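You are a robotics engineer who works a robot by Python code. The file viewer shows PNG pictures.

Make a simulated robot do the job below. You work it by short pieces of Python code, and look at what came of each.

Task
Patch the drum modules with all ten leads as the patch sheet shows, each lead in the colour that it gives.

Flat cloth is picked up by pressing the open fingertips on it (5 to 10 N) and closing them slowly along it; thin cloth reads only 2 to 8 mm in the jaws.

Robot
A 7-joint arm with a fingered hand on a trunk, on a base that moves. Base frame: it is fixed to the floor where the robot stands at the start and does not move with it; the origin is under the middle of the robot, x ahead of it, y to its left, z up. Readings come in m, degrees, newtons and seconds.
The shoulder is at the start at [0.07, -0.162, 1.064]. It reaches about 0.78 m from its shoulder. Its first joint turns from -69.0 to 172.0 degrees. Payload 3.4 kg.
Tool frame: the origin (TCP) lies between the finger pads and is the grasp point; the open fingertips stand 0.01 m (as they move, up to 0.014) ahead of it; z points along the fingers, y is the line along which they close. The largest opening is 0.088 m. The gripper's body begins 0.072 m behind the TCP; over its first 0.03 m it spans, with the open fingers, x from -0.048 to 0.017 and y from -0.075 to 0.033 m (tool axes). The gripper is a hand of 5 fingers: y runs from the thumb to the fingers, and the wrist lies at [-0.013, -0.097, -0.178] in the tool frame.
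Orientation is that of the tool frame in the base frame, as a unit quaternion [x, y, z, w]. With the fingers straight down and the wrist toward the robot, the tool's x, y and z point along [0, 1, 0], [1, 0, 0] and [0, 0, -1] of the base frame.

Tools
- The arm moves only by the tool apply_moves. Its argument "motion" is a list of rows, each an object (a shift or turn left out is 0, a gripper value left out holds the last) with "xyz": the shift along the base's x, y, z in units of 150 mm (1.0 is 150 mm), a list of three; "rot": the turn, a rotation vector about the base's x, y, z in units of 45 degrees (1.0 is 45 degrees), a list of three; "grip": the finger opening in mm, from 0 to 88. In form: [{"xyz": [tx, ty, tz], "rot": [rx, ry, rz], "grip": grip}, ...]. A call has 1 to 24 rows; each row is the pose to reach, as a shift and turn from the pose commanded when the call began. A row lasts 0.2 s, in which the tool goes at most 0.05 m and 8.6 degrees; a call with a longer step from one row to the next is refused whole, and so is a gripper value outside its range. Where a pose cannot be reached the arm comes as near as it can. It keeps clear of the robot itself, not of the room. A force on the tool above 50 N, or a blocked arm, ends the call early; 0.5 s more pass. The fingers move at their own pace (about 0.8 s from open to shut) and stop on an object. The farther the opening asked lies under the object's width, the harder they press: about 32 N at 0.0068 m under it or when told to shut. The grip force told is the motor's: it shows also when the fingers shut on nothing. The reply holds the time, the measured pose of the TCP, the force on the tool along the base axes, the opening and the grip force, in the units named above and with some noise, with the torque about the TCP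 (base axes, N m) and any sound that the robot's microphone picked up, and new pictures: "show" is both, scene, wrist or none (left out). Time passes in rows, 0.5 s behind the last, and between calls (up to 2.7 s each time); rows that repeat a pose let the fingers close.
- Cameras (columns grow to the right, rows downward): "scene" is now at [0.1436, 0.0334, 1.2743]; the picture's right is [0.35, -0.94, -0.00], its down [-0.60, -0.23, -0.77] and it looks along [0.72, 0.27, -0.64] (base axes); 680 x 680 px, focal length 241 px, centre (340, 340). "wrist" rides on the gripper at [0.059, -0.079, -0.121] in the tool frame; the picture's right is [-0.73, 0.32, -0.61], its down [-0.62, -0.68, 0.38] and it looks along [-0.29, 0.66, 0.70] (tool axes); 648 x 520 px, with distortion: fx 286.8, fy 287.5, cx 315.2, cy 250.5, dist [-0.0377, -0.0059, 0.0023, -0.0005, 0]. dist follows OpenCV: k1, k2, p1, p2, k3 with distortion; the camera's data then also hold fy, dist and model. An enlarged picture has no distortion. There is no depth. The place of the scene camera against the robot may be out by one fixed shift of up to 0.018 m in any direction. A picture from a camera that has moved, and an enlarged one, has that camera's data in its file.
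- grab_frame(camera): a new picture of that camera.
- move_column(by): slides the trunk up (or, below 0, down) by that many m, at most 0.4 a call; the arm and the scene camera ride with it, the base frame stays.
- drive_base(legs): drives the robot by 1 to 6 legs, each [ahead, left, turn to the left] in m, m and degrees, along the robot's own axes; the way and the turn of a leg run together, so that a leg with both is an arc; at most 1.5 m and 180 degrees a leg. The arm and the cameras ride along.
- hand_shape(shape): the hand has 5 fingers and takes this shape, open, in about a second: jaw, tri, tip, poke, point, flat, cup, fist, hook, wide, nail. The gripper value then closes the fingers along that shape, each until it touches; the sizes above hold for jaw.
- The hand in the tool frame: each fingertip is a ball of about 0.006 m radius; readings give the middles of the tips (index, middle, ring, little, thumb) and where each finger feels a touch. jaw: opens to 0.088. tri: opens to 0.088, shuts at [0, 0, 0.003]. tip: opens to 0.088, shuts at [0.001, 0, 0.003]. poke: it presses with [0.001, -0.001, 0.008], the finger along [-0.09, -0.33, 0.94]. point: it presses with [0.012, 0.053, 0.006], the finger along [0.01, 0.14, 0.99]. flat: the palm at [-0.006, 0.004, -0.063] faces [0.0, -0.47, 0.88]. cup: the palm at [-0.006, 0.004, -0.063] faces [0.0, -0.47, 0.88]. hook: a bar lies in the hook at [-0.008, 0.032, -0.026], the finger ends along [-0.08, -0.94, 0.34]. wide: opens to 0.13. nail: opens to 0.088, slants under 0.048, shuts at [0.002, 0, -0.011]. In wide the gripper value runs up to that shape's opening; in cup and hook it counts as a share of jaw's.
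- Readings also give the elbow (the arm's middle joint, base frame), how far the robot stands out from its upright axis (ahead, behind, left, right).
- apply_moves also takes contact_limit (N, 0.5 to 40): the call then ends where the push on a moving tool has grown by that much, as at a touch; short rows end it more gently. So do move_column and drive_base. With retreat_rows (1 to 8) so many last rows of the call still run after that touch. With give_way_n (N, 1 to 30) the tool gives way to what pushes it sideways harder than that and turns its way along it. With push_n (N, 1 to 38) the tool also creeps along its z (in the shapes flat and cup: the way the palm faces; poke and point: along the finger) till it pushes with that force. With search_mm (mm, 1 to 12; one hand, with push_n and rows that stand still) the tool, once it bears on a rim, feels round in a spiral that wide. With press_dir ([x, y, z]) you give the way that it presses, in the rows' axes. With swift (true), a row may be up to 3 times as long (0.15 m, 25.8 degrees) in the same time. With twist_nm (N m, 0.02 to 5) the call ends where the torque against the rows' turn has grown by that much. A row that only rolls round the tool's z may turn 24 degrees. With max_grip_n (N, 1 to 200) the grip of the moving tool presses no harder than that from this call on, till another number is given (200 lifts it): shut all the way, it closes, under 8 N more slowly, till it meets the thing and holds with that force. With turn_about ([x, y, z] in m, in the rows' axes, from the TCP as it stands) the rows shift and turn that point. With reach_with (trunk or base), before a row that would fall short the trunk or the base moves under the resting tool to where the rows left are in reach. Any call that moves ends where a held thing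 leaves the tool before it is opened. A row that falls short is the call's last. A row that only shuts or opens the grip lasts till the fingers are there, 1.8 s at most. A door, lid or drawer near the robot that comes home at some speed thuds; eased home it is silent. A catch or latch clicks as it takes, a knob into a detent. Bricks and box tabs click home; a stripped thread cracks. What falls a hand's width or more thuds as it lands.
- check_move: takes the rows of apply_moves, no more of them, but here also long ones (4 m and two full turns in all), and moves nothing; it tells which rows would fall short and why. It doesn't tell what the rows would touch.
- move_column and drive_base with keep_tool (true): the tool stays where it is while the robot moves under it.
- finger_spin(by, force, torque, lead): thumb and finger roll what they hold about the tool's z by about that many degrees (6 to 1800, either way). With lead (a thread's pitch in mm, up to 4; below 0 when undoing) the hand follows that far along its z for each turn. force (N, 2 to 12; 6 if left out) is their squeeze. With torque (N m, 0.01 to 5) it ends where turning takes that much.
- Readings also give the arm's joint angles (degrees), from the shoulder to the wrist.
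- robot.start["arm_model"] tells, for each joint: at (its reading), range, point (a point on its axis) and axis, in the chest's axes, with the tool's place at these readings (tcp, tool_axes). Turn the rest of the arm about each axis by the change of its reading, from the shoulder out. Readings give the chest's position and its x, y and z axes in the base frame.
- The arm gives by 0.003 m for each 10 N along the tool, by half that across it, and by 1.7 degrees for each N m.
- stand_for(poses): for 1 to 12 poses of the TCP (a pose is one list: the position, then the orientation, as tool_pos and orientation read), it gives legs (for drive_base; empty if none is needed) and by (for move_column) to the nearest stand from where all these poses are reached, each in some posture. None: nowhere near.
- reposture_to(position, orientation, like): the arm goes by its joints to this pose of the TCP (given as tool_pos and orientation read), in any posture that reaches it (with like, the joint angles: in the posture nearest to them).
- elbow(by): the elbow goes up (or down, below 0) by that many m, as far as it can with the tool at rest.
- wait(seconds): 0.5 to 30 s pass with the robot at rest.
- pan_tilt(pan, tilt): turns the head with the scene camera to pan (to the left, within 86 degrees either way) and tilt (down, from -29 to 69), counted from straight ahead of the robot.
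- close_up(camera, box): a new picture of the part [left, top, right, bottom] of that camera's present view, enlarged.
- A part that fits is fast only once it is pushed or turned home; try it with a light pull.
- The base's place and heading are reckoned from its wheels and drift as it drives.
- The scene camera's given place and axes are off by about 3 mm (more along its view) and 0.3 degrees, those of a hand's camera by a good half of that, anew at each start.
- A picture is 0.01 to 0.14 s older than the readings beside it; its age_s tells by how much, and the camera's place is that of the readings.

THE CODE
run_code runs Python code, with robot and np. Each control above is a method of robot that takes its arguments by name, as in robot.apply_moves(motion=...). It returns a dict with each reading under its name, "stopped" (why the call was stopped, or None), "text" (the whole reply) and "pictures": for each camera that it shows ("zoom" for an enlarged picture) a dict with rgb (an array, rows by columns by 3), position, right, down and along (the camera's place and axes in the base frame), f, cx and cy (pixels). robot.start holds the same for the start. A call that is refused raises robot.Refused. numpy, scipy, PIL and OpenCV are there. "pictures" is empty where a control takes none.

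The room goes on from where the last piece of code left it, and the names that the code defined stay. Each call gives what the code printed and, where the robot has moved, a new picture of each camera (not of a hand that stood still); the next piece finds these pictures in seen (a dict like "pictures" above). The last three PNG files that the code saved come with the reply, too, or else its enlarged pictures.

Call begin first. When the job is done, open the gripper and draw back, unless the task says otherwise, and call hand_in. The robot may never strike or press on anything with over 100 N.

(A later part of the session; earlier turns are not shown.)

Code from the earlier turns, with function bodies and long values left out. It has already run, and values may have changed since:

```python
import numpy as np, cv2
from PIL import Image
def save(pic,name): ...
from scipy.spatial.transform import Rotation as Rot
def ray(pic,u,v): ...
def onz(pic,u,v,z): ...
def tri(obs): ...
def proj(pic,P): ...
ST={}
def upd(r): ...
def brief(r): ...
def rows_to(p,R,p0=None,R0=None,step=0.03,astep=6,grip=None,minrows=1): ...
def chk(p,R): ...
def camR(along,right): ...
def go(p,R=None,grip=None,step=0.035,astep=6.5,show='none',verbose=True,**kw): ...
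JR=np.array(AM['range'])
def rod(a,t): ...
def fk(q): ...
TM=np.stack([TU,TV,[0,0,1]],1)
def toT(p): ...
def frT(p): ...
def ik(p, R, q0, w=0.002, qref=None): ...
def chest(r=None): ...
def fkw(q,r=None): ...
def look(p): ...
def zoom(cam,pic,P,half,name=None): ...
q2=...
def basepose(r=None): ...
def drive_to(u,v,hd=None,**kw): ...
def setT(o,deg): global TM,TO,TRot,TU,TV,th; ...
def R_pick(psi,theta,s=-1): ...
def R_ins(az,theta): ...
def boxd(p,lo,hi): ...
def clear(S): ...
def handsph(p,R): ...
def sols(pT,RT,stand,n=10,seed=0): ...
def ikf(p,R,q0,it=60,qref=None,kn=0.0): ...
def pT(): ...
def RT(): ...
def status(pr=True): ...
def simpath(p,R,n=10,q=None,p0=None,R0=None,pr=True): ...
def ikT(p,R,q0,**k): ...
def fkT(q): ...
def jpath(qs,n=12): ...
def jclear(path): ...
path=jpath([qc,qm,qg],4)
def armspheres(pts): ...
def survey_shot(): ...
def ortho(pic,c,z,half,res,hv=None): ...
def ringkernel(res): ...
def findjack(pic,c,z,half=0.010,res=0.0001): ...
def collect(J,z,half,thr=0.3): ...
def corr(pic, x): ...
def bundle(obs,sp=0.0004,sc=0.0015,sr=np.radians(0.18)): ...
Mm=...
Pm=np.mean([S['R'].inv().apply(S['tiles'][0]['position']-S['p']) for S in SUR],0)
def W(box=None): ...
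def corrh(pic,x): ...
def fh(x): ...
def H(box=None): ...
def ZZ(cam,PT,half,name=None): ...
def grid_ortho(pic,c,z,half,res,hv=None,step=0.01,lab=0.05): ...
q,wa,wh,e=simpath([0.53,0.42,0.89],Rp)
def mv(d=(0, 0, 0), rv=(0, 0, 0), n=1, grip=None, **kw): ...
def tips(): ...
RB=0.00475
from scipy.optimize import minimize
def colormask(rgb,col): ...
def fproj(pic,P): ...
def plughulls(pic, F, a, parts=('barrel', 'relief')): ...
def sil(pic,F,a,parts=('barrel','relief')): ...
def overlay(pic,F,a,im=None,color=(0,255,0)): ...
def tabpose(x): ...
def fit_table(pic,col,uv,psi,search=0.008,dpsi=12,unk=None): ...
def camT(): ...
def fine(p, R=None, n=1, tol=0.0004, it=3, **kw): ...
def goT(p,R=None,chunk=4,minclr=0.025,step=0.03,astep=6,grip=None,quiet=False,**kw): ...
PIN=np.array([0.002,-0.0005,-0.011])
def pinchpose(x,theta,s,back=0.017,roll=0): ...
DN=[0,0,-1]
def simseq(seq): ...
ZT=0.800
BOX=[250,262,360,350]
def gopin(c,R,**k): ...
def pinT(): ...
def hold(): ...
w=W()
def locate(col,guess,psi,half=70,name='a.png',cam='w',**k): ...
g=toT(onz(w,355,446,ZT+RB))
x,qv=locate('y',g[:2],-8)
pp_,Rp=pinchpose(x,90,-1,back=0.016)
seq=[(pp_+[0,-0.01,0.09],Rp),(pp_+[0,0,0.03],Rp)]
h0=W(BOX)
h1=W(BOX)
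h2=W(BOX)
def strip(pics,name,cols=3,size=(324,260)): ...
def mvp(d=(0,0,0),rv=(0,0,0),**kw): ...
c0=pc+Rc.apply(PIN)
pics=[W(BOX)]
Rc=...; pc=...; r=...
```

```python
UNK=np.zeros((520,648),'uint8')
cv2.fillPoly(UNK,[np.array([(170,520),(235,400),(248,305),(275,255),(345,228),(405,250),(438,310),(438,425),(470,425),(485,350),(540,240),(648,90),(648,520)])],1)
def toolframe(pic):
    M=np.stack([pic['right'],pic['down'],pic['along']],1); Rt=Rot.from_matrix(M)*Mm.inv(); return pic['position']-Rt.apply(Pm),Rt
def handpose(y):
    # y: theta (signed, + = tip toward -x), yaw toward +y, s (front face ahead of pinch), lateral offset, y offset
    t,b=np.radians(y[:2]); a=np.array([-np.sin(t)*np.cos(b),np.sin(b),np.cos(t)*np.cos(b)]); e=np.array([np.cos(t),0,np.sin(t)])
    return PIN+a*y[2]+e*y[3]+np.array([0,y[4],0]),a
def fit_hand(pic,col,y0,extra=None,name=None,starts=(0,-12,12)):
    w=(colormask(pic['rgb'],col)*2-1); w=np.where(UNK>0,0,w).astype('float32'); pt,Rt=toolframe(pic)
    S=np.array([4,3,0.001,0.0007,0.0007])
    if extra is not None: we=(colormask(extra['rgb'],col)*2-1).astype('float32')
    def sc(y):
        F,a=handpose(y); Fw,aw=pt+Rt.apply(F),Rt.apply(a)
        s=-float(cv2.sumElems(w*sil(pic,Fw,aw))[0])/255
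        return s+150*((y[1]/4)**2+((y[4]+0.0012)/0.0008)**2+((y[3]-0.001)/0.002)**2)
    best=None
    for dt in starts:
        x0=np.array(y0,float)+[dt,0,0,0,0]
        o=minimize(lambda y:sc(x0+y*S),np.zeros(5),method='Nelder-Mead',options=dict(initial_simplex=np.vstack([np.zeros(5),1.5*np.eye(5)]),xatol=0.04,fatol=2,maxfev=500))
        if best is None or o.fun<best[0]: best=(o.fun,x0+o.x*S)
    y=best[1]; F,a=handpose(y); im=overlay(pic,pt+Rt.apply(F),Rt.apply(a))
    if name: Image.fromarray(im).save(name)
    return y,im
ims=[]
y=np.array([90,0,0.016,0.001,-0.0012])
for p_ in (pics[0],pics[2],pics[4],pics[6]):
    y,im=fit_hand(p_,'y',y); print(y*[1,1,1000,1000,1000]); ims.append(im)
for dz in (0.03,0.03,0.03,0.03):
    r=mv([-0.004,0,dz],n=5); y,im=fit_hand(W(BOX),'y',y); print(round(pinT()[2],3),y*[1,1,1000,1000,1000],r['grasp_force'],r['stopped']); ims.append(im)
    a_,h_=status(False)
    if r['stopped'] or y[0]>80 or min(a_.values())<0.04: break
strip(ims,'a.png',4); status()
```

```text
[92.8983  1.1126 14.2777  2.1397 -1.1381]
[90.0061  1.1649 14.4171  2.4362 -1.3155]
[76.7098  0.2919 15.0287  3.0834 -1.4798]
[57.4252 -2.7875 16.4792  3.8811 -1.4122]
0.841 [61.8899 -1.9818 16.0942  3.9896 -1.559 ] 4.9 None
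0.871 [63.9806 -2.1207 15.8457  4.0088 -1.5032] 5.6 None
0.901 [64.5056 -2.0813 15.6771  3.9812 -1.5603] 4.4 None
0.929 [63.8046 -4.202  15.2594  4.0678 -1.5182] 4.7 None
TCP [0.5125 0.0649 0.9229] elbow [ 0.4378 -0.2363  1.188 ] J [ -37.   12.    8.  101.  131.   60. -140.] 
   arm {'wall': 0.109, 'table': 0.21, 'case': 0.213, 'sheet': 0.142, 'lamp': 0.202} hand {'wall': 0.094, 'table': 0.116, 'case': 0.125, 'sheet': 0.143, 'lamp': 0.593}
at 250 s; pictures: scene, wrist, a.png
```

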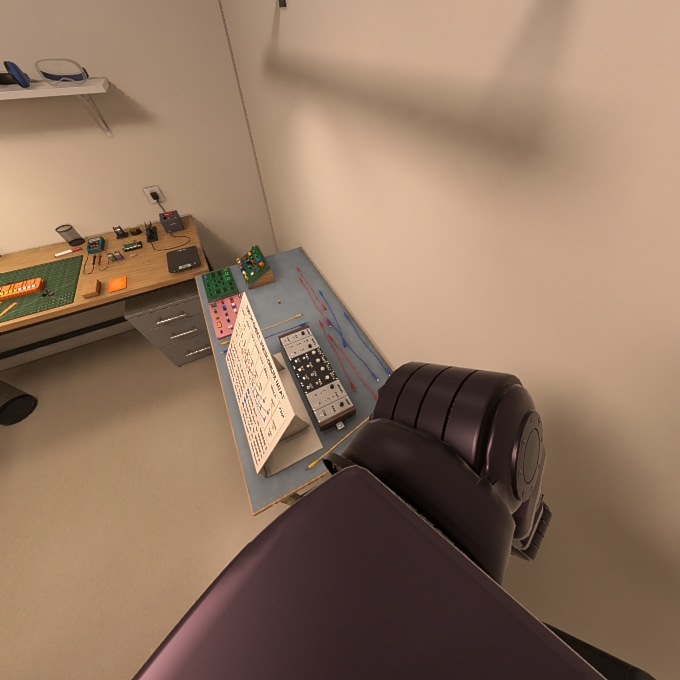

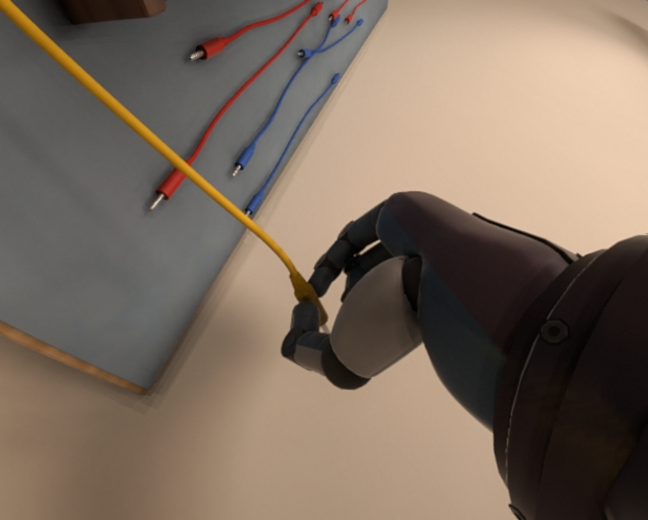

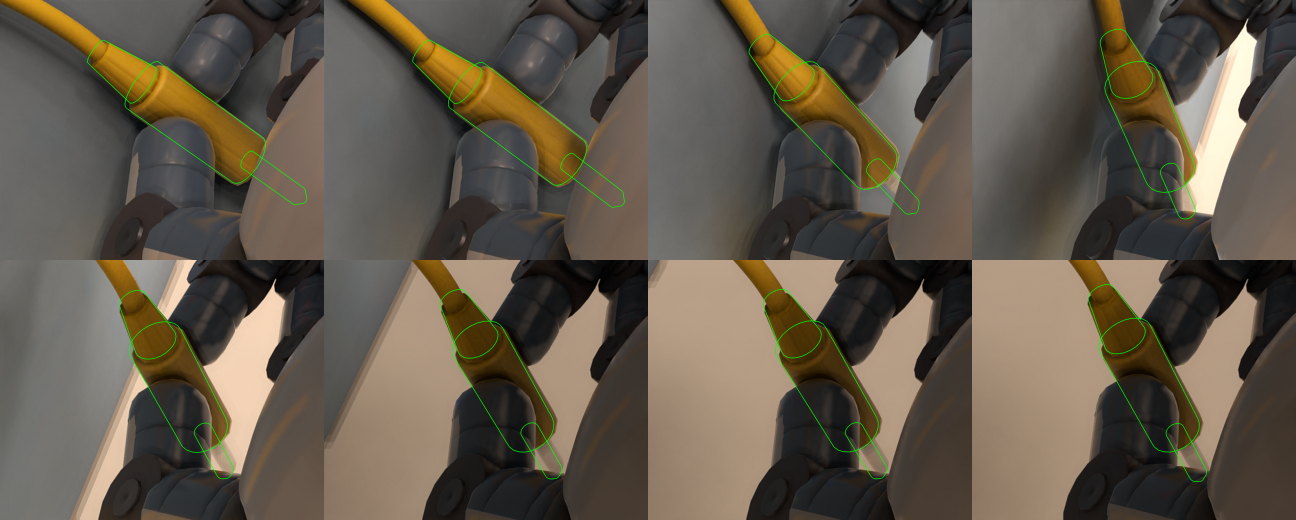

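```python
c=pinT(); psi=-7
seq=[(np.array([0.517,0.067,0.85])-R_pick(psi,42,-1).apply(PIN),R_pick(psi,42,-1)),(np.array([0.517,0.067,0.815])-R_pick(psi,55,-1).apply(PIN),R_pick(psi,55,-1)),(np.array([0.517,0.067,0.809])-R_pick(psi,63,-1).apply(PIN),R_pick(psi,63,-1)),
 (np.array([0.51,0.067,0.825])-R_pick(psi,90,-1).apply(PIN),R_pick(psi,90,-1)),([0.44,0.1,0.9],R_pick(psi,100,-1))]
simseq(seq)
for p,R in seq[:3]: goT(p,R,chunk=3,step=0.015,astep=4,contact_limit=3); hold()
```

```text
[0.5265 0.0663 0.8441] [ -27.   13.    6.   74.  120.   50. -123.] err 0.0 arm {} hand {'table': 0.037}
[0.5249 0.0665 0.8071] [ -26.   15.    6.   67.  125.   37. -114.] err 0.0 arm {} hand {'table': -0.001}
[0.5238 0.0667 0.8001] [ -27.   17.    7.   66.  131.   29. -112.] err 0.0 arm {} hand {'table': -0.006}
[0.512  0.0673 0.814 ] [ -35.   29.    3.   68.  156.    6. -106.] err 0.0 arm {'wall': 0.047} hand {'table': -0.006}
[0.44 0.1  0.9 ] [-44.  44.  -4.  97. 164.  22. -91.] err 0.0 arm {'wall': -0.011} hand {'table': 0.015}
TCP [0.5261 0.0657 0.8431] elbow [ 0.4187 -0.1935  1.1646] J [ -27.   12.    6.   74.  120.   51. -122.] 
   arm {'wall': 0.128, 'table': 0.129, 'case': 0.151, 'sheet': 0.154, 'lamp': 0.202} hand {'wall': 0.08, 'table': 0.036, 'case': 0.083, 'sheet': 0.154, 'lamp': 0.673}
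grip 0.0051 4.7 [0.0032, 0.007, -0.0106] [0.0028, -0.0115, -0.0111] ['touch: [[0.0015, 0.0026, -0.0094], -, -, -, [0.0018, -0.0073, -0.01]]']
TCP [0.5251 0.0668 0.8068] elbow [ 0.4293 -0.1829  1.1661] J [ -26.   15.    6.   67.  124.   37. -114.] 
   arm {'wall': 0.118, 'table': 0.117, 'case': 0.147, 'sheet': 0.182, 'lamp': 0.202} hand {'wall': 0.071, 'table': -0.001, 'case': 0.083, 'sheet': 0.175, 'lamp': 0.686}
grip 0.0052 5.0 [0.0033, 0.006, -0.011] [0.0028, -0.0115, -0.0111] ['touch: [[0.0015, 0.003, -0.0102], -, -, -, [0.0014, -0.0068, -0.0098]]']
TCP [0.5242 0.0678 0.801 ] elbow [ 0.444  -0.1843  1.1729] J [ -28.   18.    7.   68.  131.   30. -112.] 
   arm {'wall': 0.103, 'table': 0.123, 'case': 0.156, 'sheet': 0.203, 'lamp': 0.202} hand {'wall': 0.065, 'table': -0.006, 'case': 0.09, 'sheet': 0.185, 'lamp': 0.68}
grip 0.005 5.1 [0.003, 0.0067, -0.0105] [0.0023, -0.0115, -0.0103] ['touch: [[0.0015, 0.0027, -0.0081], -, -, -, [0.0022, -0.0071, -0.0097]]']
at 258 s; pictures: scene, wrist
```

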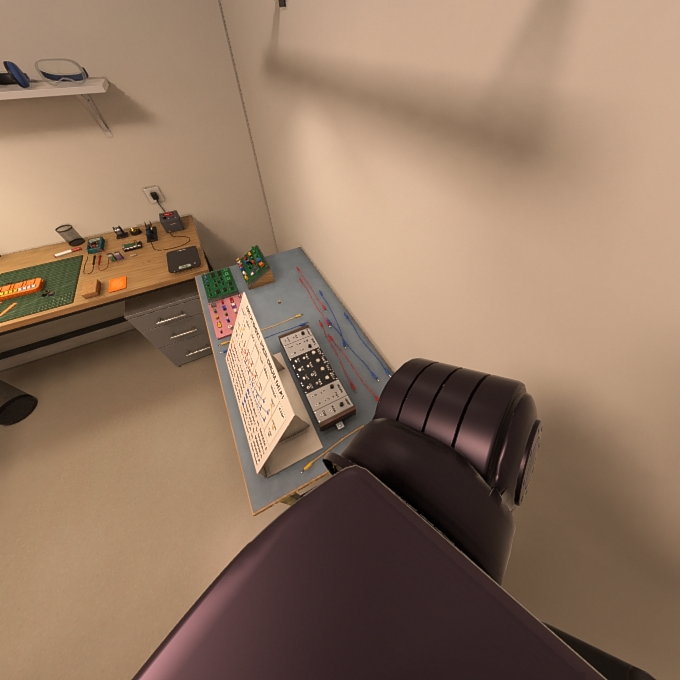

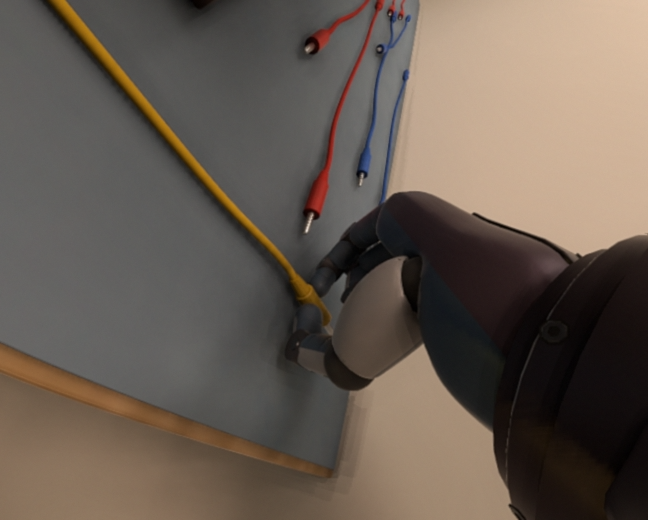

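```python
mv([0,0,0.006],n=2)
ims=[]
for g in (5,8,12,16,24):
    r=mv(grip=0,n=8,max_grip_n=g); 
    if not r['stopped']: r=upd(robot.wait(seconds=2))
    y,im=fit_hand(W(BOX),'y',y); print(g,y*[1,1,1000,1000,1000],r['stopped']); hold(); ims.append(im)
    if r['stopped'] or r['grip_width']<0.0005: break
strip(ims,'a.png',3)
```

```text
5 [68.1634 -0.3417 15.5702  4.2009 -1.5192] None
grip 0.0032 5.0 [0.003, 0.0073, -0.0099] [0.0023, -0.0115, -0.0103] ['touch: [[0.0034, 0.0034, -0.0087], -, -, -, [0.0024, -0.0051, -0.0098]]']
8 [70.1921 -1.7422 15.5328  3.9392 -1.6466] None
grip 0.0034 8.6 [0.0029, 0.0058, -0.0104] [0.0023, -0.0115, -0.0103] ['touch: [[0.001, 0.0026, -0.0065], -, -, -, [0.0011, -0.0051, -0.0082]]']
12 [70.307   0.6347 14.7756  4.4903 -1.5478] None
grip 0.0028 12.0 [0.0032, 0.0059, -0.0097] [0.0023, -0.0101, -0.0108] ['touch: [[0.0019, 0.003, -0.0075], -, -, -, [0.0017, -0.0063, -0.0076]]']
16 [76.035  -4.5354 14.8869  3.8991 -1.8301] None
grip 0.0022 16.1 [0.0027, 0.006, -0.0098] [0.0029, -0.0097, -0.012] ['touch: [[0.0004, 0.003, -0.0071], -, -, -, [0.0023, -0.0059, -0.0077]]']
24 [82.1589 -0.5284 14.8677  3.6583 -1.6811] None
grip 0.0019 23.8 [0.0027, 0.006, -0.0098] [0.0024, -0.0094, -0.011] ['touch: [[0.0018, 0.0024, -0.0074], -, -, -, [0.0008, -0.0058, -0.0081]]']
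at 277 s; pictures: scene, wrist, a.png
```

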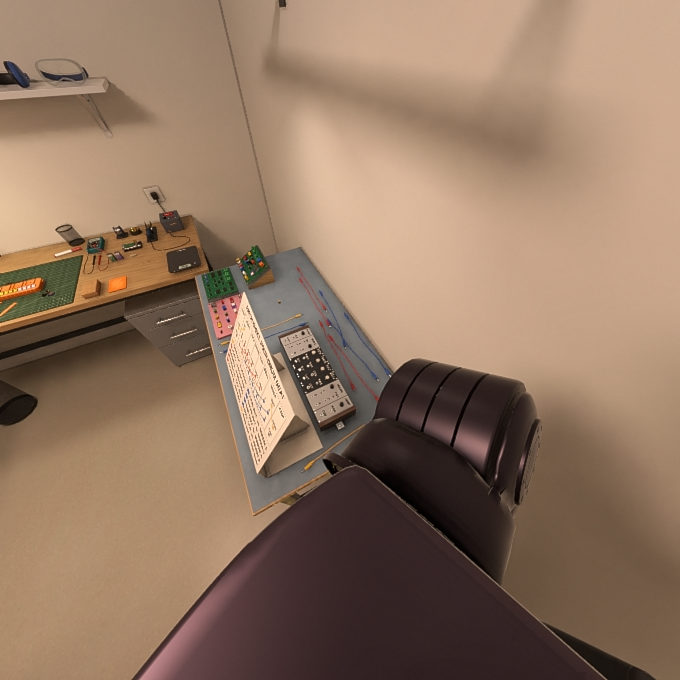

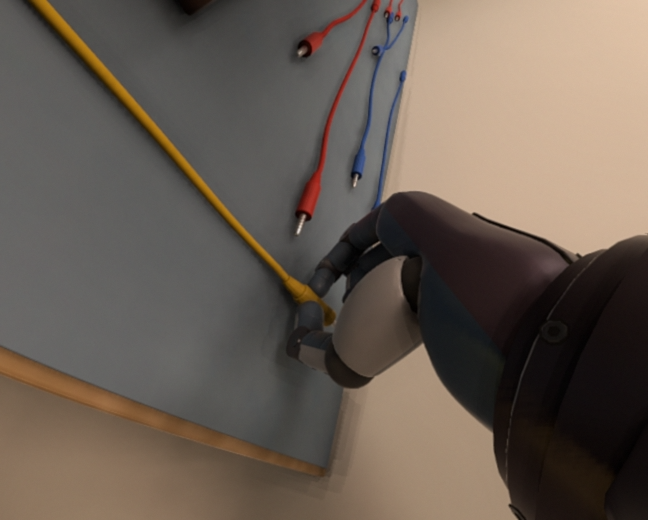

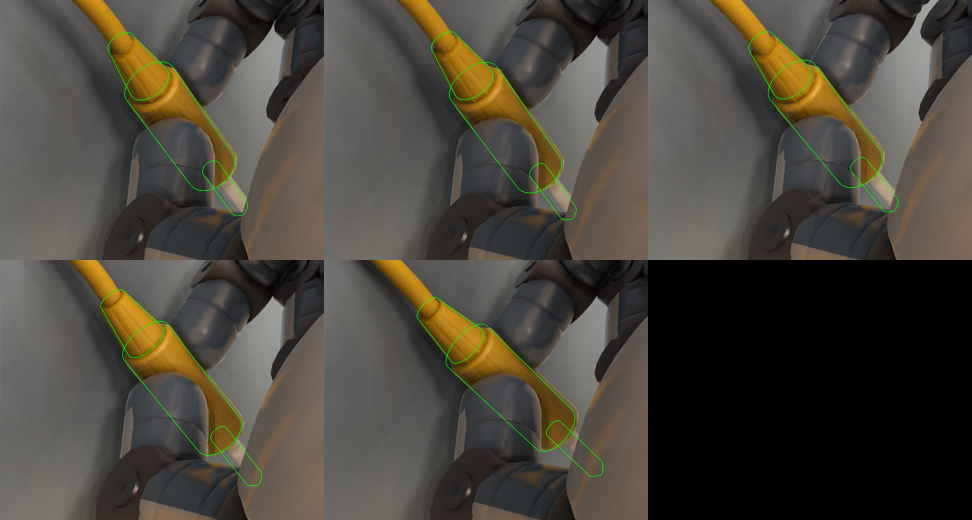

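```python
mv(grip=0,n=4,max_grip_n=6)
c=pinT(); gopin(c+[0,0,0.002],R_pick(-7,82,-1),astep=4,quiet=True)
r=mv([0,0,-0.014],n=7,contact_limit=1.5); brief(r)
r=mv(grip=18); r=mv([-0.01,0,0.05],n=4); status()
q=np.array(ST['r']['joint angles']); q2=q.copy(); q2[5]=-22
path=jpath([q,q2],12); print(jclear(path))
for qq in path:
    p,R,_=fkT(qq); goT(p,R,quiet=True)
status()
```

```text
HALT
t 280.2 pos [0.8893, 0.0039, 0.8065] q [0.003, 0.993, 0.0, 0.119] F [0.4, 0.2, -0.7] T [-0.02, -0.01, 0.02] grip 0.0 4.2 stop stopped in row 4: the held thing left the tool; the commanded pose is now the measured one J [-32.4, 23.6, 4.9, 69.9, 145.0, 19.4, -109.8]
  EXTRA ["joints allow a turn about the tool's z of: [170.0, -140.0]", 'stopped in row 4: the held thing left the tool; the commanded pose is now the measured one']
TCP [0.5209 0.0673 0.8065] elbow [ 0.4765 -0.1852  1.192 ] J [ -32.   24.    5.   70.  145.   19. -110.] 
   arm {'wall': 0.071, 'table': 0.14, 'case': 0.178, 'sheet': 0.238, 'lamp': 0.202} hand {'wall': 0.058, 'table': -0.001, 'case': 0.101, 'sheet': 0.204, 'lamp': 0.663}
Traceback (most recent call last):
  File "code57", line 3, in <module>
    c=pinT(); gopin(c+[0,0,0.002],R_pick(-7,82,-1),astep=4,quiet=True)
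              ~~~~~^^^^^^^^^^^^^^^^^^^^^^^^^^^^^^^^^^^^^^^^^^^^^^^^^^^
  File "code49", line 2, in gopin
    def gopin(c,R,**k): return goT(np.array(c)-R.apply(PIN),R,**k)
                               ~~~^^^^^^^^^^^^^^^^^^^^^^^^^^^^^^^^
  File "code41", line 11, in goT
    print('HALT');brief(r);status(); raise RuntimeError('halt')
                                     ^^^^^^^^^^^^^^^^^^^^^^^^^^
RuntimeError: halt
at 280 s; pictures: scene, wrist
```

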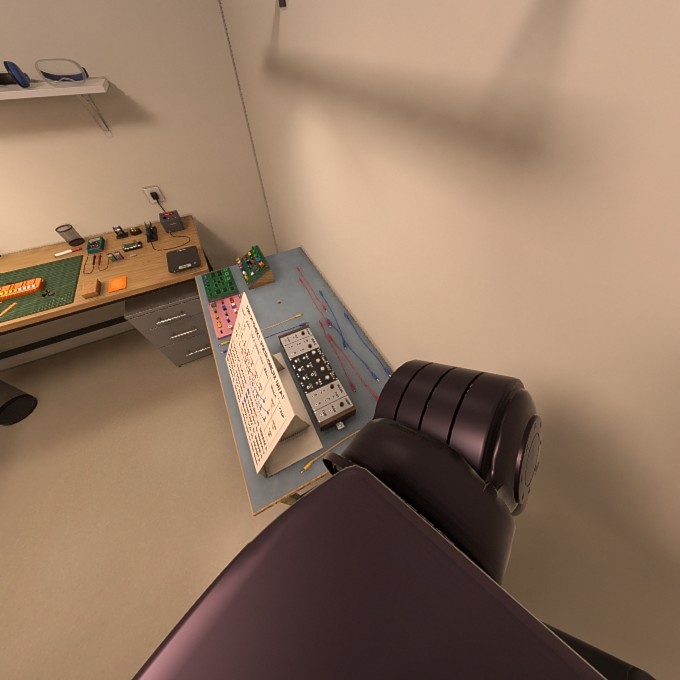

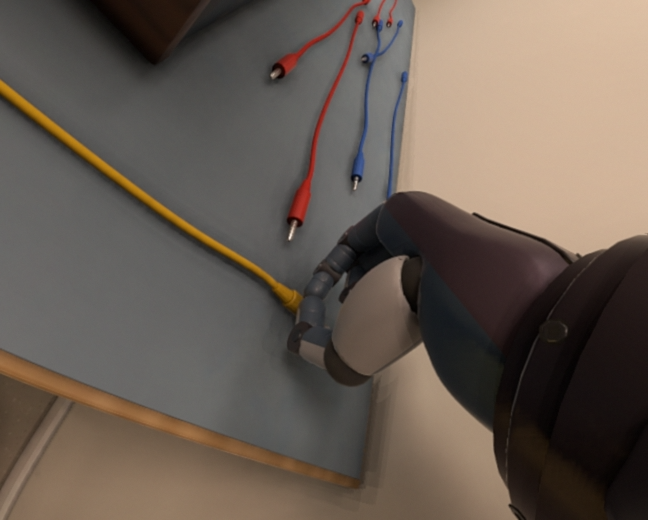

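```python
r=mv(grip=18); r=mv([-0.01,0,0.05],n=4); status()
q=np.array(ST['r']['joint angles']); q2=q.copy(); q2[5]=-22
path=jpath([q,q2],12); print(jclear(path))
for qq in path:
    p,R,_=fkT(qq); goT(p,R,quiet=True)
status()
```

```text
TCP [0.5112 0.0679 0.8584] elbow [ 0.5126 -0.2018  1.2248] J [ -41.   29.    3.   88.  155.   31. -113.] 
   arm {'wall': 0.034, 'table': 0.191, 'case': 0.211, 'sheet': 0.229, 'lamp': 0.202} hand {'wall': 0.068, 'table': 0.05, 'case': 0.107, 'sheet': 0.194, 'lamp': 0.611}
({'wall': 0.034, 'table': 0.191, 'case': 0.211, 'sheet': 0.229, 'lamp': 0.202}, {'wall': 0.081, 'table': 0.051, 'case': 0.041, 'sheet': 0.121, 'lamp': 0.611})
HALT
t 285.0 pos [0.8203, 0.017, 0.8656] q [-0.088, 0.995, 0.046, 0.01] F [-0.4, -0.1, 0.0] T [0.0, -0.03, 0.01] grip 0.0181 0.1 stop None J [-41.4, 33.5, -2.1, 88.3, 144.0, 16.4, -97.1]
  EXTRA ["joints allow a turn about the tool's z of: [260.0, -320.0]"]
TCP [0.4539 0.0882 0.8656] elbow [ 0.5267 -0.1872  1.2334] J [-41.  34.  -2.  88. 144.  16. -97.] 
   arm {'wall': 0.02, 'table': 0.192, 'case': 0.21, 'sheet': 0.229, 'lamp': 0.201} hand {'wall': 0.101, 'table': 0.057, 'case': 0.055, 'sheet': 0.181, 'lamp': 0.611}
Traceback (most recent call last):
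  File "code58", line 6, in <module>
    p,R,_=fkT(qq); goT(p,R,quiet=True)
                   ~~~^^^^^^^^^^^^^^^^
  File "code41", line 11, in goT
    print('HALT');brief(r);status(); raise RuntimeError('halt')
                                     ^^^^^^^^^^^^^^^^^^^^^^^^^^
RuntimeError: halt
at 285 s; pictures: scene, wrist
```

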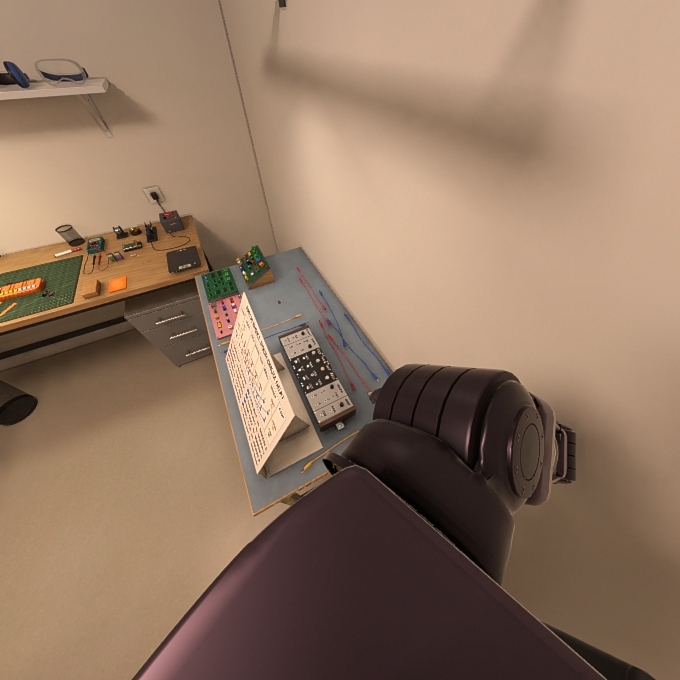

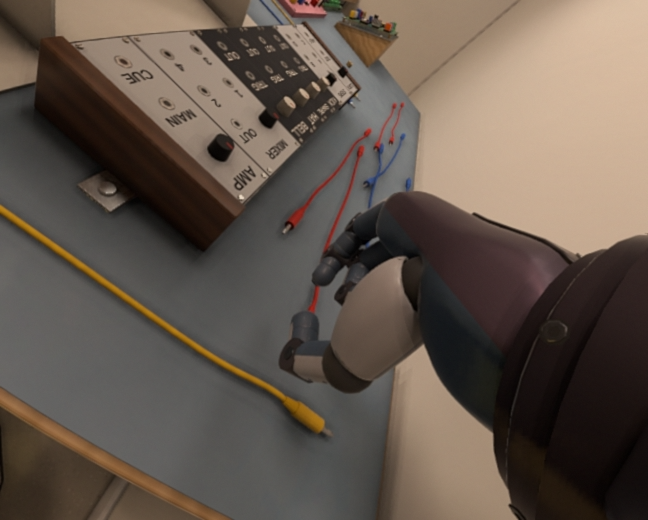

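```python
r=upd(robot.elbow(by=-0.025)); brief(r); status()
for i in range(6):
    q=np.array(ST['r']['joint angles'])
    if q[5]<-15: break
    q2=q.copy(); q2[5]-=8; p,R,_=fkT(q2); p0,R0_,_=fkT(q)
    goT(pT()+p-p0+[0,0,0.005],R*R0_.inv()*RT(),astep=8.4,step=0.045,quiet=True); print(np.round(ST['r']['joint angles']),status(False)[0]['wall'],pT())
    if status(False)[0]['wall']<0.05: upd(robot.elbow(by=-0.02))
status()
```

```text
t 286.0 pos [0.8203, 0.0165, 0.8658] q [-0.089, 0.995, 0.047, 0.009] F [-0.3, 0.7, 0.3] T [0.01, 0.01, -0.02] grip 0.0181 0.0 stop None J [-41.4, 27.6, 4.9, 88.5, 161.7, 13.2, -121.6]
TCP [0.4538 0.0877 0.8658] elbow [ 0.5063 -0.2068  1.2215] J [ -41.   28.    5.   88.  162.   13. -122.] 
   arm {'wall': 0.041, 'table': 0.191, 'case': 0.211, 'sheet': 0.228, 'lamp': 0.202} hand {'wall': 0.101, 'table': 0.057, 'case': 0.055, 'sheet': 0.182, 'lamp': 0.611}
[ -42.   28.    5.   90.  161.    6. -120.] 0.039 [0.4299 0.0962 0.8809]
[ -43.   29.    5.   92.  160.   -1. -119.] 0.034 [0.4039 0.1019 0.8994]
[-42.  23.  12.  92.  95. -16. -60.] 0.056 [0.3837 0.0843 0.8993]
TCP [0.3837 0.0843 0.8993] elbow [ 0.4915 -0.2258  1.2177] J [-42.  23.  12.  92.  95. -16. -60.] 
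   arm {'wall': 0.056, 'table': 0.205, 'case': 0.221, 'sheet': 0.228, 'lamp': 0.202} hand {'wall': 0.1, 'table': 0.089, 'case': 0.06, 'sheet': 0.159, 'lamp': 0.598}
at 290 s; pictures: scene, wrist
```

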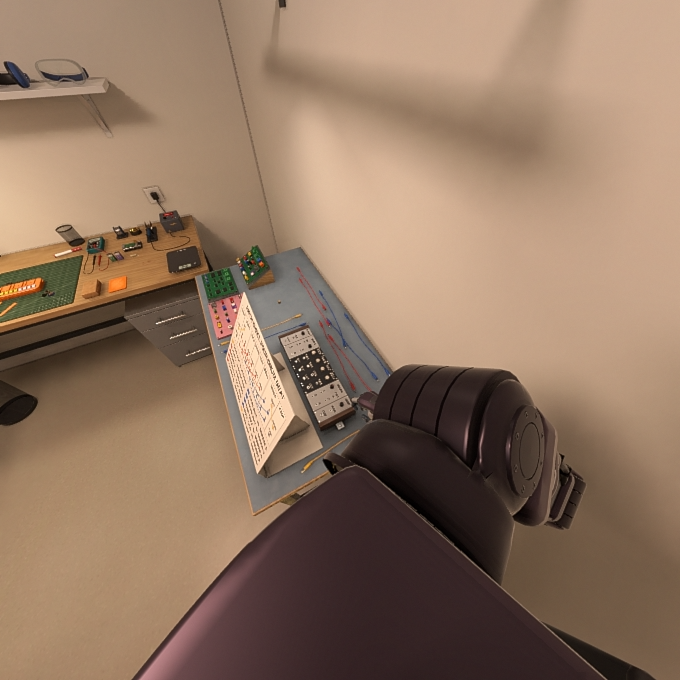

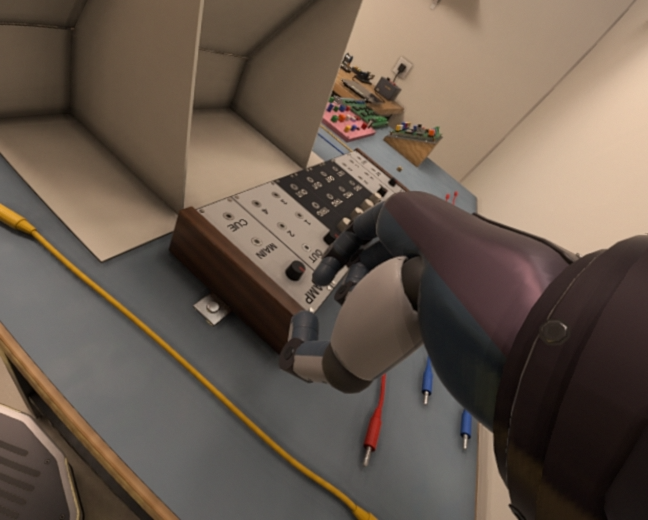

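```python
mv(grip=8)
def PP(c,R): return (np.array(c)-R.apply(PIN),R)
seq=[PP([0.41,0.05,0.88],R_ins(150,35)),PP([0.41,0.04,0.85],R_ins(150,50))]
if simseq(seq+[PP([0.41,0.04,0.82],R_ins(150,50))]):
    for p,R in seq: goT(p,R,chunk=3,quiet=True)
    for t in (50,62):
        goT(*PP([0.41,0.04,0.85],R_ins(150,t)),chunk=3)
        r=mv([0,0,-0.045],n=20,contact_limit=2); brief(r)
        r=mv(n=6,push_n=4,press_dir=DN); Ts=[];Fs=[]
        for i in range(6):
            r=upd(robot.wait(seconds=0.5)); Ts.append(r['wrist_torque']);Fs.append(r['force'])
        pc,Rc=camT(); T_=TM.T@np.mean(Ts,0);F_=TM.T@np.mean(Fs,0)
        print(t,'pinch z',(pc+Rc.apply(PIN))[2],pinT()[2],'F',F_,'T',T_,'r',np.array([-T_[1],T_[0]])/F_[2]); hold()
        mv([0,0,0.025],n=3)
```

```text
[0.4062 0.0528 0.8698] [-42.   8.  20.  84. 113.  -9. -46.] err 0.0 arm {'wall': 0.062} hand {}
[0.4041 0.044  0.8414] [-28.   1.  40.  57. 126. -43. -69.] err 0.0 arm {} hand {'table': 0.029}
[0.4041 0.044  0.8114] [-20.   5.  43.  39. 129. -50. -79.] err 0.0 arm {} hand {'table': -0.001}
TCP [0.4053 0.0455 0.8413] elbow [ 0.3926 -0.2262  1.1658] J [-30.   3.  35.  58. 133. -40. -71.] 
   arm {'wall': 0.089, 'table': 0.139, 'case': 0.231, 'sheet': 0.251, 'lamp': 0.203} hand {'wall': 0.087, 'table': 0.028, 'case': 0.068, 'sheet': 0.184, 'lamp': 0.702}
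t 300.6 pos [0.7776, -0.0303, 0.8103] q [0.183, 0.888, 0.084, -0.413] F [0.3, 1.4, -0.1] T [0.0, 0.0, 0.01] grip 0.0074 0.0 stop stopped in row 16: the force on the tool changed by as much as was asked; the commanded pose now lies on the row's line, as far along as the tool got J [-21.2, 5.9, 38.8, 39.1, 134.2, -48.6, -80.7]
  EXTRA ['touch: [-, -, -, [-0.0417, 0.0131, -0.034], -]', "joints allow a turn about the tool's z of: [60.0, -10.0]", "stopped in row 16: the force on the tool changed by as much as was asked; the commanded pose now lies on the row's line, as far along as the tool got"]
50 pinch z 0.8173712717075737 0.8179464584014863 F [-0.2919 -0.6373  3.2667] T [-0.0544 -0.1799 -0.0267] r [ 0.0551 -0.0166]
grip 0.0075 0.2 [0.0033, 0.01, -0.0102] [0.002, -0.0108, -0.0114] ['touch: [-, -, -, [-0.0398, 0.0105, -0.0357], -]']
TCP [0.4043 0.0454 0.8432] elbow [ 0.3987 -0.1783  1.1542] J [-21.   7.  40.  36. 138. -61. -76.] 
   arm {'wall': 0.075, 'table': 0.123, 'case': 0.235, 'sheet': 0.228, 'lamp': 0.202} hand {'wall': 0.074, 'table': 0.02, 'case': 0.069, 'sheet': 0.183, 'lamp': 0.717}
t 308.8 pos [0.7743, -0.0303, 0.8293] q [0.177, 0.84, 0.107, -0.502] F [0.7, -0.1, -0.1] T [-0.01, 0.01, -0.01] grip 0.0075 0.0 stop None J [-12.3, 12.8, 45.2, 12.9, 134.1, -70.2, -84.7]
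  EXTRA ['out of reach, approached as far as the arm can: row 7 (row 7: the arm is stretched; short by 0.003 m and 0.0 degrees)', "joints allow a turn about the tool's z of: [0.0, 0.0]"]
62 pinch z 0.8372346480059051 0.8362709829038892 F [-0.2407  0.095   0.0333] T [-0.0131  0.0032  0.0083] r [-0.0956 -0.3916]
grip 0.0075 0.1 [0.0033, 0.01, -0.0102] [0.002, -0.0108, -0.0114] []
at 313 s; pictures: scene, wrist
```

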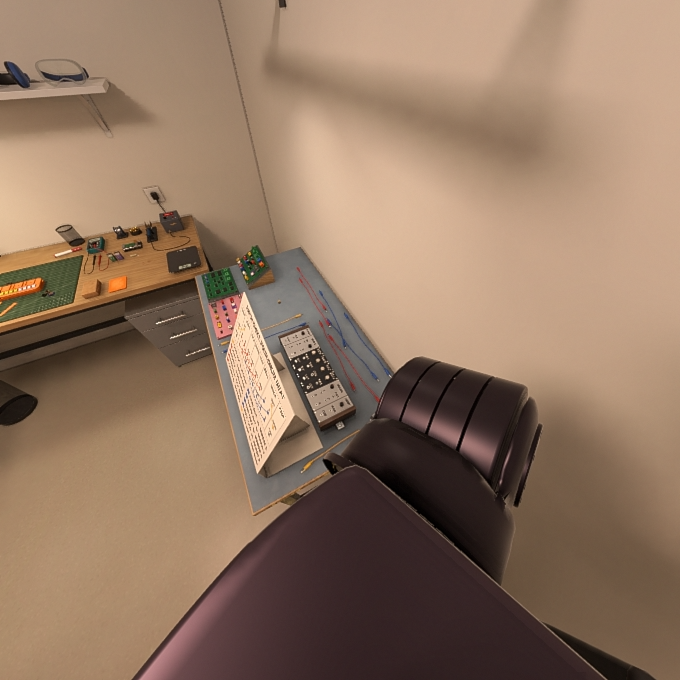

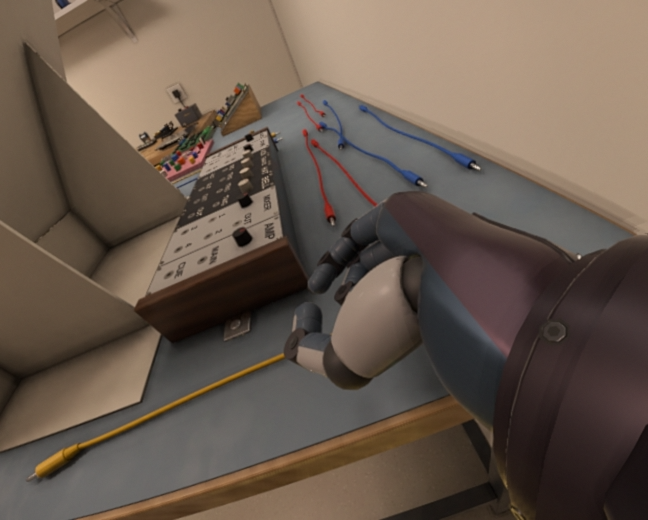

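```python
mv(grip=18)
seq=[PP([0.40,0.10,0.93],R_ins(150,35)),PP([0.40,0.30,1.06],R_ins(150,30))]
if simseq(seq):
    for p,R in seq: goT(p,R,chunk=3,quiet=True)
def trunk(z,keep=True):
    dz=z-ST['r']['chest position'][2]
    if abs(dz)>0.01:
        r=upd(robot.move_column(by=float(dz),keep_tool=keep))
        if r['stopped'] or 'leant' in r['text']: brief(r)
    status()
r=upd(robot.move_column(by=-0.12)); status()
w=W(); hh=ZZ('h',[0.48,0.42,0.8],100)
Image.fromarray(np.hstack([grid_ortho(p_,[0.49,0.43],ZT+0.004,0.13,0.0008,0.36,step=0.05) for p_ in (w,hh)])).save('a.png')
```

```text
[0.3962 0.1028 0.9198] [-45.  37.  -6.  98. 126.  22. -30.] err 0.0 arm {'wall': 0.005} hand {}
[0.397  0.3023 1.0495] [  88.   76. -147.  103.  164.   39.   -4.] err 0.0022 arm {'wall': -0.037} hand {}
TCP [0.4086 0.0482 0.813 ] elbow [ 0.3878 -0.2078  1.1157] J [-25.   3.  43.  48. 133. -55. -72.] 
   arm {'wall': 0.077, 'table': 0.106, 'case': 0.228, 'sheet': 0.225, 'lamp': 0.242} hand {'wall': 0.076, 'table': -0.007, 'case': 0.067, 'sheet': 0.186, 'lamp': 0.745}
at 315 s; hardest force stop 54 N; pictures: scene, wrist, a.png
```

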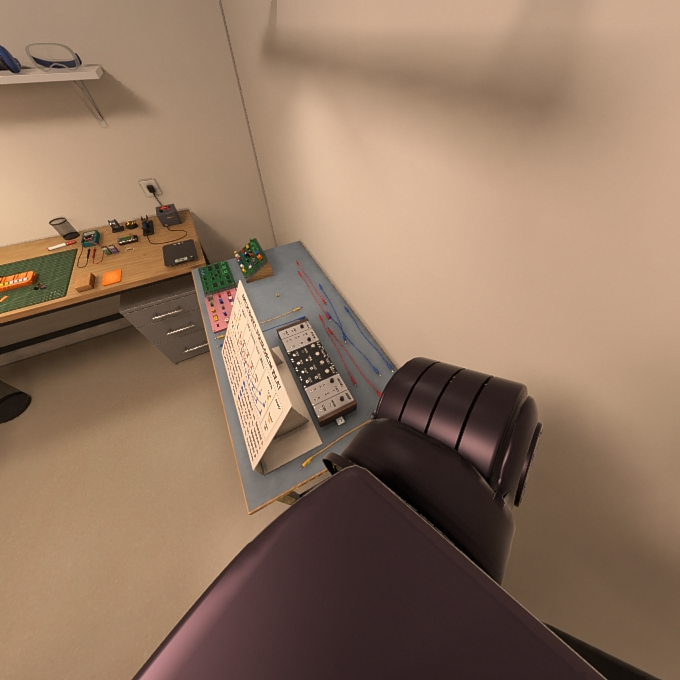

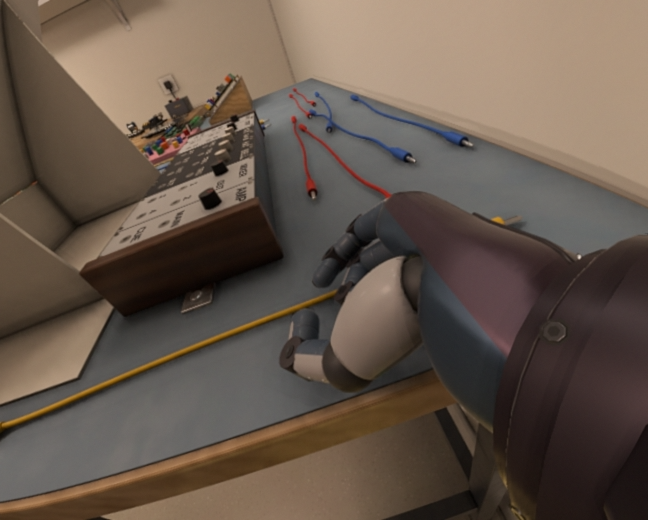

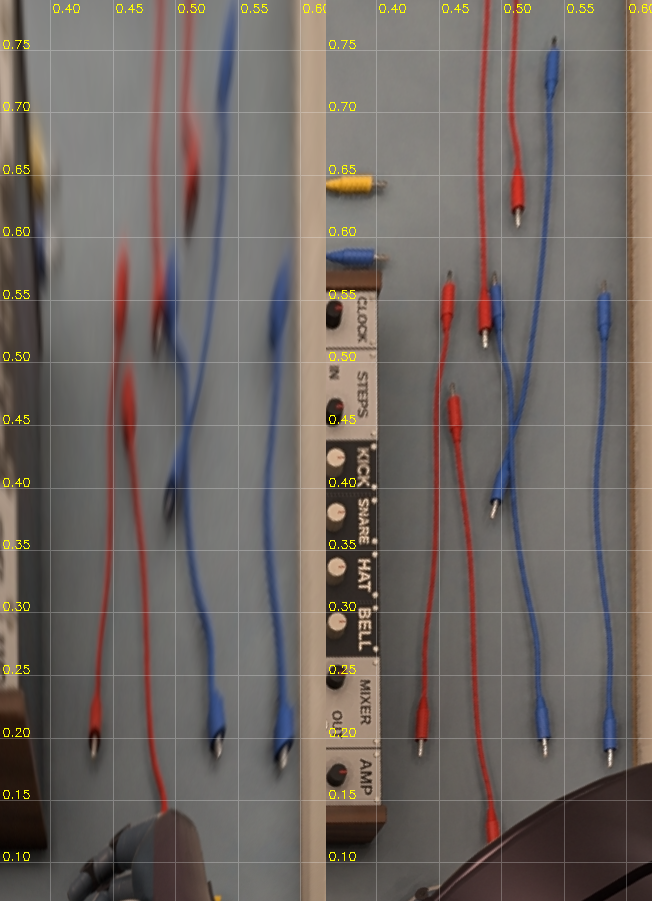

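```python
r=mv([0,0,0.05],n=5); brief(r); status()
def run(seq,**k):
    if not simseq(seq): raise RuntimeError('path check failed')
    k.setdefault('chunk',3); k.setdefault('quiet',True)
    for p,R in seq: goT(p,R,**k)
    status()
def trunk(z,keep=True):
    dz=z-ST['r']['chest position'][2]
    if abs(dz)<0.01: return
    if not keep:
        c=clear(handsph(pT()+[0,0,dz],RT())); assert min(c['table'],c['case'])>0.04,c
    else:
        C,c=chest(); q=np.array(ST['r']['joint angles'])
        for t in np.linspace(0,1,6)[1:]:
            c2=c+[0,0,dz*t]; q,e,_=ikf(C.T@(ST['p']-c2),C.T@ST['R'].as_matrix(),q)
            cl=clear(armspheres(np.array([toT(x) for x in fk(q)[2]@C.T+c2]))); assert e<0.002 and min(cl.values())>0.035,(t,e,cl)
    r=upd(robot.move_column(by=float(dz),keep_tool=keep))
    status()
    if r['stopped'] or 'leant' in r['text']: brief(r); raise RuntimeError('column')
for seq in ([PP([0.38,0.12,0.93],R_ins(150,58)),PP([0.36,0.30,0.98],R_ins(150,55))],[PP([0.40,0.10,0.90],R_ins(135,58)),PP([0.40,0.30,0.98],R_ins(130,50))],[PP([0.38,0.10,0.90],R_ins(170,55)),PP([0.36,0.30,0.98],R_ins(170,45))]):
    print(simseq(seq))
```

```text
t 316.9 pos [0.7801, -0.0275, 0.861] q [0.174, 0.846, 0.114, -0.491] F [0.3, 0.0, -0.2] T [0.0, -0.04, 0.0] grip 0.0167 0.1 stop None J [-35.0, 1.0, 38.2, 69.4, 132.7, -46.3, -61.0]
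  EXTRA ["joints allow a turn about the tool's z of: [180.0, -30.0]", 'stops so far: 1, the hardest at 54 N']
TCP [0.4088 0.0487 0.861 ] elbow [ 0.3949 -0.2559  1.1355] J [-35.   1.  38.  69. 133. -46. -61.] 
   arm {'wall': 0.074, 'table': 0.136, 'case': 0.239, 'sheet': 0.244, 'lamp': 0.242} hand {'wall': 0.072, 'table': 0.039, 'case': 0.07, 'sheet': 0.186, 'lamp': 0.698}
[0.3731 0.1246 0.9225] [-40.  10.  23.  94. 123. -18. -37.] err 0.0 arm {'wall': 0.076} hand {}
[0.3534 0.3044 0.9721] [-17.  51. -14.  89. 139.  13. -18.] err 0.0 arm {'wall': 0.008} hand {}
False
[0.3945 0.1062 0.8925] [-36.  -3.  32.  89. 128. -18. -48.] err 0.0 arm {'wall': 0.078} hand {}
[0.3958 0.3058 0.9714] [-20.  43.  -4.  96. 159.  34. -40.] err 0.0 arm {'wall': 0.025} hand {}
True
[0.3723 0.1019 0.8921] [-36.  17.  24.  81. 121. -39. -45.] err 0.0 arm {'wall': 0.064} hand {'case': 0.039}
[0.3538 0.3016 0.9708] [-12.  57. -16.  84.  97.  -8.  15.] err 0.0 arm {'wall': -0.001} hand {}
False
at 317 s; pictures: scene, wrist
```

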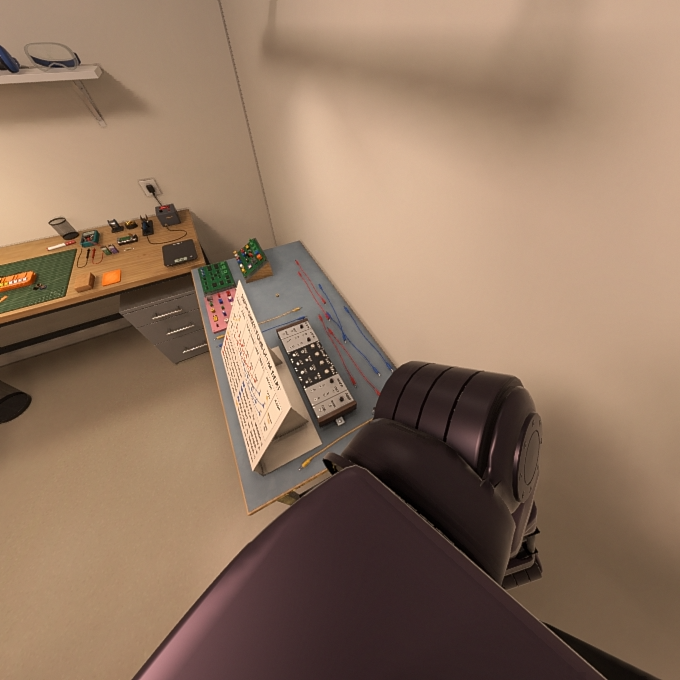

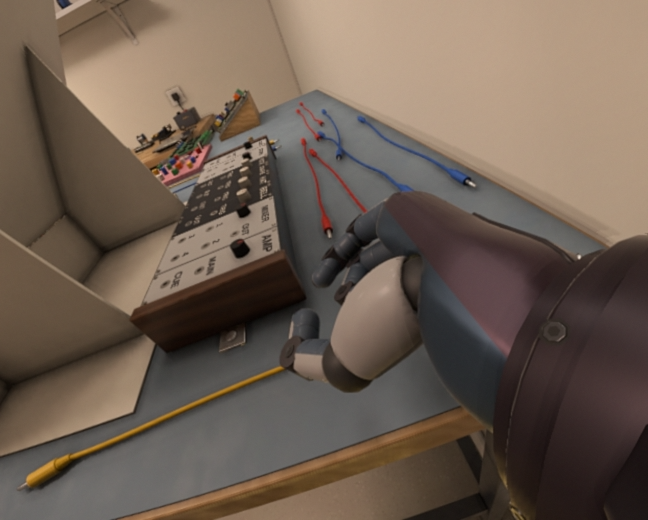

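```python
cands=[[PP([0.38,0.09,0.93],R_ins(185,35)),PP([0.37,0.12,0.97],R_ins(175,15)),PP([0.40,0.30,0.97],R_ins(165,10))],
 [PP([0.38,0.10,0.92],R_ins(180,45)),PP([0.35,0.14,0.94],R_ins(195,25)),PP([0.36,0.25,0.96],R_ins(185,10)),PP([0.42,0.32,0.98],R_ins(160,10))]]
for s_ in cands: print(simseq(s_))
```

```text
[0.3753 0.0901 0.9198] [-49.  37.  12. 101. 100. -19. -24.] err 0.0 arm {'wall': -0.003} hand {}
[0.3691 0.1206 0.9589] [-41.  18.  22. 123.  26. -48.  27.] err 0.0 arm {'wall': -0.019} hand {}
[0.4002 0.3005 0.9588] [ -7.  27.  18.  95.  19. -59.  31.] err 0.0 arm {'wall': 0.072} hand {}
False
[0.3736 0.1005 0.9108] [-42.  27.  18.  91. 112. -32. -36.] err 0.0 arm {'wall': 0.036} hand {}
[0.3471 0.1397 0.9292] [-39.  45.   4. 104.  64. -23.   8.] err 0.0 arm {'wall': -0.017} hand {}
[0.36   0.2505 0.9488] [-17.  38.   7. 101.  32. -48.  26.] err 0.0 arm {'wall': -0.006} hand {}
[0.4202 0.3204 0.9688] [ -5.  34.  13.  92.  20. -58.  40.] err 0.0 arm {'wall': 0.045} hand {}
False
at 317 s; pictures: none, as the robot has not moved
```

```python
def elbowclr(pts):
    S=armspheres(pts)[2:9]; c=clear(S); return min(c['wall'],c['sheet'])
def sim_elbow(q,by=0.03):
    P_,R_,pts,_=fk(q); z0=pts[3][2]
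    for i in range(40):
        _,_,pts,ax=fk(q); J=np.vstack([np.cross(ax,P_-pts).T,ax.T]); n=np.linalg.svd(J)[2][-1]
        g=np.cross(ax[:3],pts[3]-pts[:3])[:,2]@n[:3]
        if abs(g)<0.004 or pts[3][2]<z0-by: break
        q2=q-np.sign(g)*n*4
        if (q2<JR[:,0]+2).any() or (q2>JR[:,1]-2).any(): break
        q,_,_=ikf(P_,R_,q2,it=3)
    return q
ECL=0.07
def simpath(p,R,q=None,p0=None,R0=None,pr=True,zc=None):
    C,c=chest(); c=c.copy()
    if zc is not None: c[2]=zc
    q=np.array(ST['r']['joint angles']) if q is None else q
    p0=pT() if p0 is None else np.array(p0); R0=RT() if R0 is None else R0
    rv=(R*R0.inv()).as_rotvec(); worst={}; wh={}; emax=0; n=max(2,int(np.ceil(max(np.linalg.norm(np.array(p)-p0)/0.03,np.degrees(np.linalg.norm(rv))/6))))
    for i in range(1,n+1):
        pi=p0+(np.array(p)-p0)*i/n; Ri=Rot.from_rotvec(rv*i/n)*R0
        q,e,ea=ikf(C.T@(frT(pi)-c),C.T@(TRot*Ri).as_matrix(),q); emax=max(emax,e,np.radians(ea)*0.1)
        pts=toT(fk(q)[2]@C.T+c)
        for k,v in clear(armspheres(pts)).items(): worst[k]=min(worst.get(k,9),v)
        for k,v in clear(handsph(pi,Ri)).items(): wh[k]=min(wh.get(k,9),v)
        worst['j6']=min(worst.get('j6',9),round(-q[5]/100,2)+0.0)
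        if i%2==0 and elbowclr(pts)<ECL: q=sim_elbow(q)
    if pr: print('sim',q.round(),emax,worst,wh)
    return q,worst,wh,emax
def simseq(seq,zc=None,q=None,start=None,pr=True):
    q=np.array(ST['r']['joint angles']) if q is None else q; p0,R0=(pT(),RT()) if start is None else start; ok=True
    for p,R in seq:
        q,wa,wh,e=simpath(p,R,q=q,p0=p0,R0=R0,pr=False,zc=zc); p0,R0=np.array(p),R
        good=e<0.002 and min(wa.values())>0.02 and wh['wall']>0.004 and wh['sheet']>0.01
        if pr or not good: print(np.array(p).round(3),q.round(),'err',round(e,4),'arm',{k:v for k,v in wa.items() if v<0.06},'hand',{k:v for k,v in wh.items() if v<0.03})
        ok&=good
    ST['qsim']=q
    return ok
def goT(p,R=None,chunk=2,minclr=0.02,step=0.03,astep=6,grip=None,quiet=False,**kw):
    R=RT() if R is None else R
    for it in range(80):
        rows=rows_to(frT(p),TRot*R,step=step,astep=astep,grip=grip)
        pts=fkT(ST['r']['joint angles'])[2]; ch=chunk*2 if elbowclr(pts)>0.11 else chunk
        last=len(rows)<=ch
        r=upd(robot.apply_moves(motion=rows[:ch],**kw))
        a,h=status(False); bad=r['stopped'] or 'out of reach' in r['text'] or 'leant' in r['text']
        if not bad and elbowclr(fkT(r['joint angles'])[2])<ECL and (not last or h['table']>0.03 and h['case']>0.03):
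            r=upd(robot.elbow(by=-0.03)); a,h=status(False); bad=r['stopped'] or 'leant' in r['text']
        if bad or min(a.values())<minclr:
            print('HALT');brief(r);status(); raise RuntimeError('halt')
        if last: break
    if not quiet: status()
    return r
def run(seq,pr=False,**k):
    if not simseq(seq,pr=pr): raise RuntimeError('path check failed')
    k.setdefault('quiet',True)
    for p,R in seq: goT(p,R,**k)
    status()
for s_ in cands: print(simseq(s_))
```

```text
[0.375 0.09  0.92 ] [-41.  17.  29. 101.  82. -44. -23.] err 0.0 arm {'wall': 0.045} hand {}
[0.369 0.121 0.959] [-37.   9.  29. 123.  30. -53.  13.] err 0.0 arm {} hand {}
[0.4   0.3   0.959] [ -3.  19.  26.  95.  17. -62.  20.] err 0.0 arm {} hand {}
True
[0.374 0.1   0.911] [-37.  16.  30.  91.  96. -45. -30.] err 0.0 arm {'wall': 0.036} hand {}
[0.347 0.14  0.929] [-26.  12.  32. 104.  59. -60. -21.] err 0.0 arm {} hand {}
[0.36  0.251 0.949] [ -9.  15.  28. 101.  30. -63.  -3.] err 0.0 arm {} hand {}
[0.42  0.32  0.969] [  4.  15.  34.  92.  12. -65.  13.] err 0.0 arm {} hand {}
True
at 317 s; pictures: none, as the robot has not moved
```

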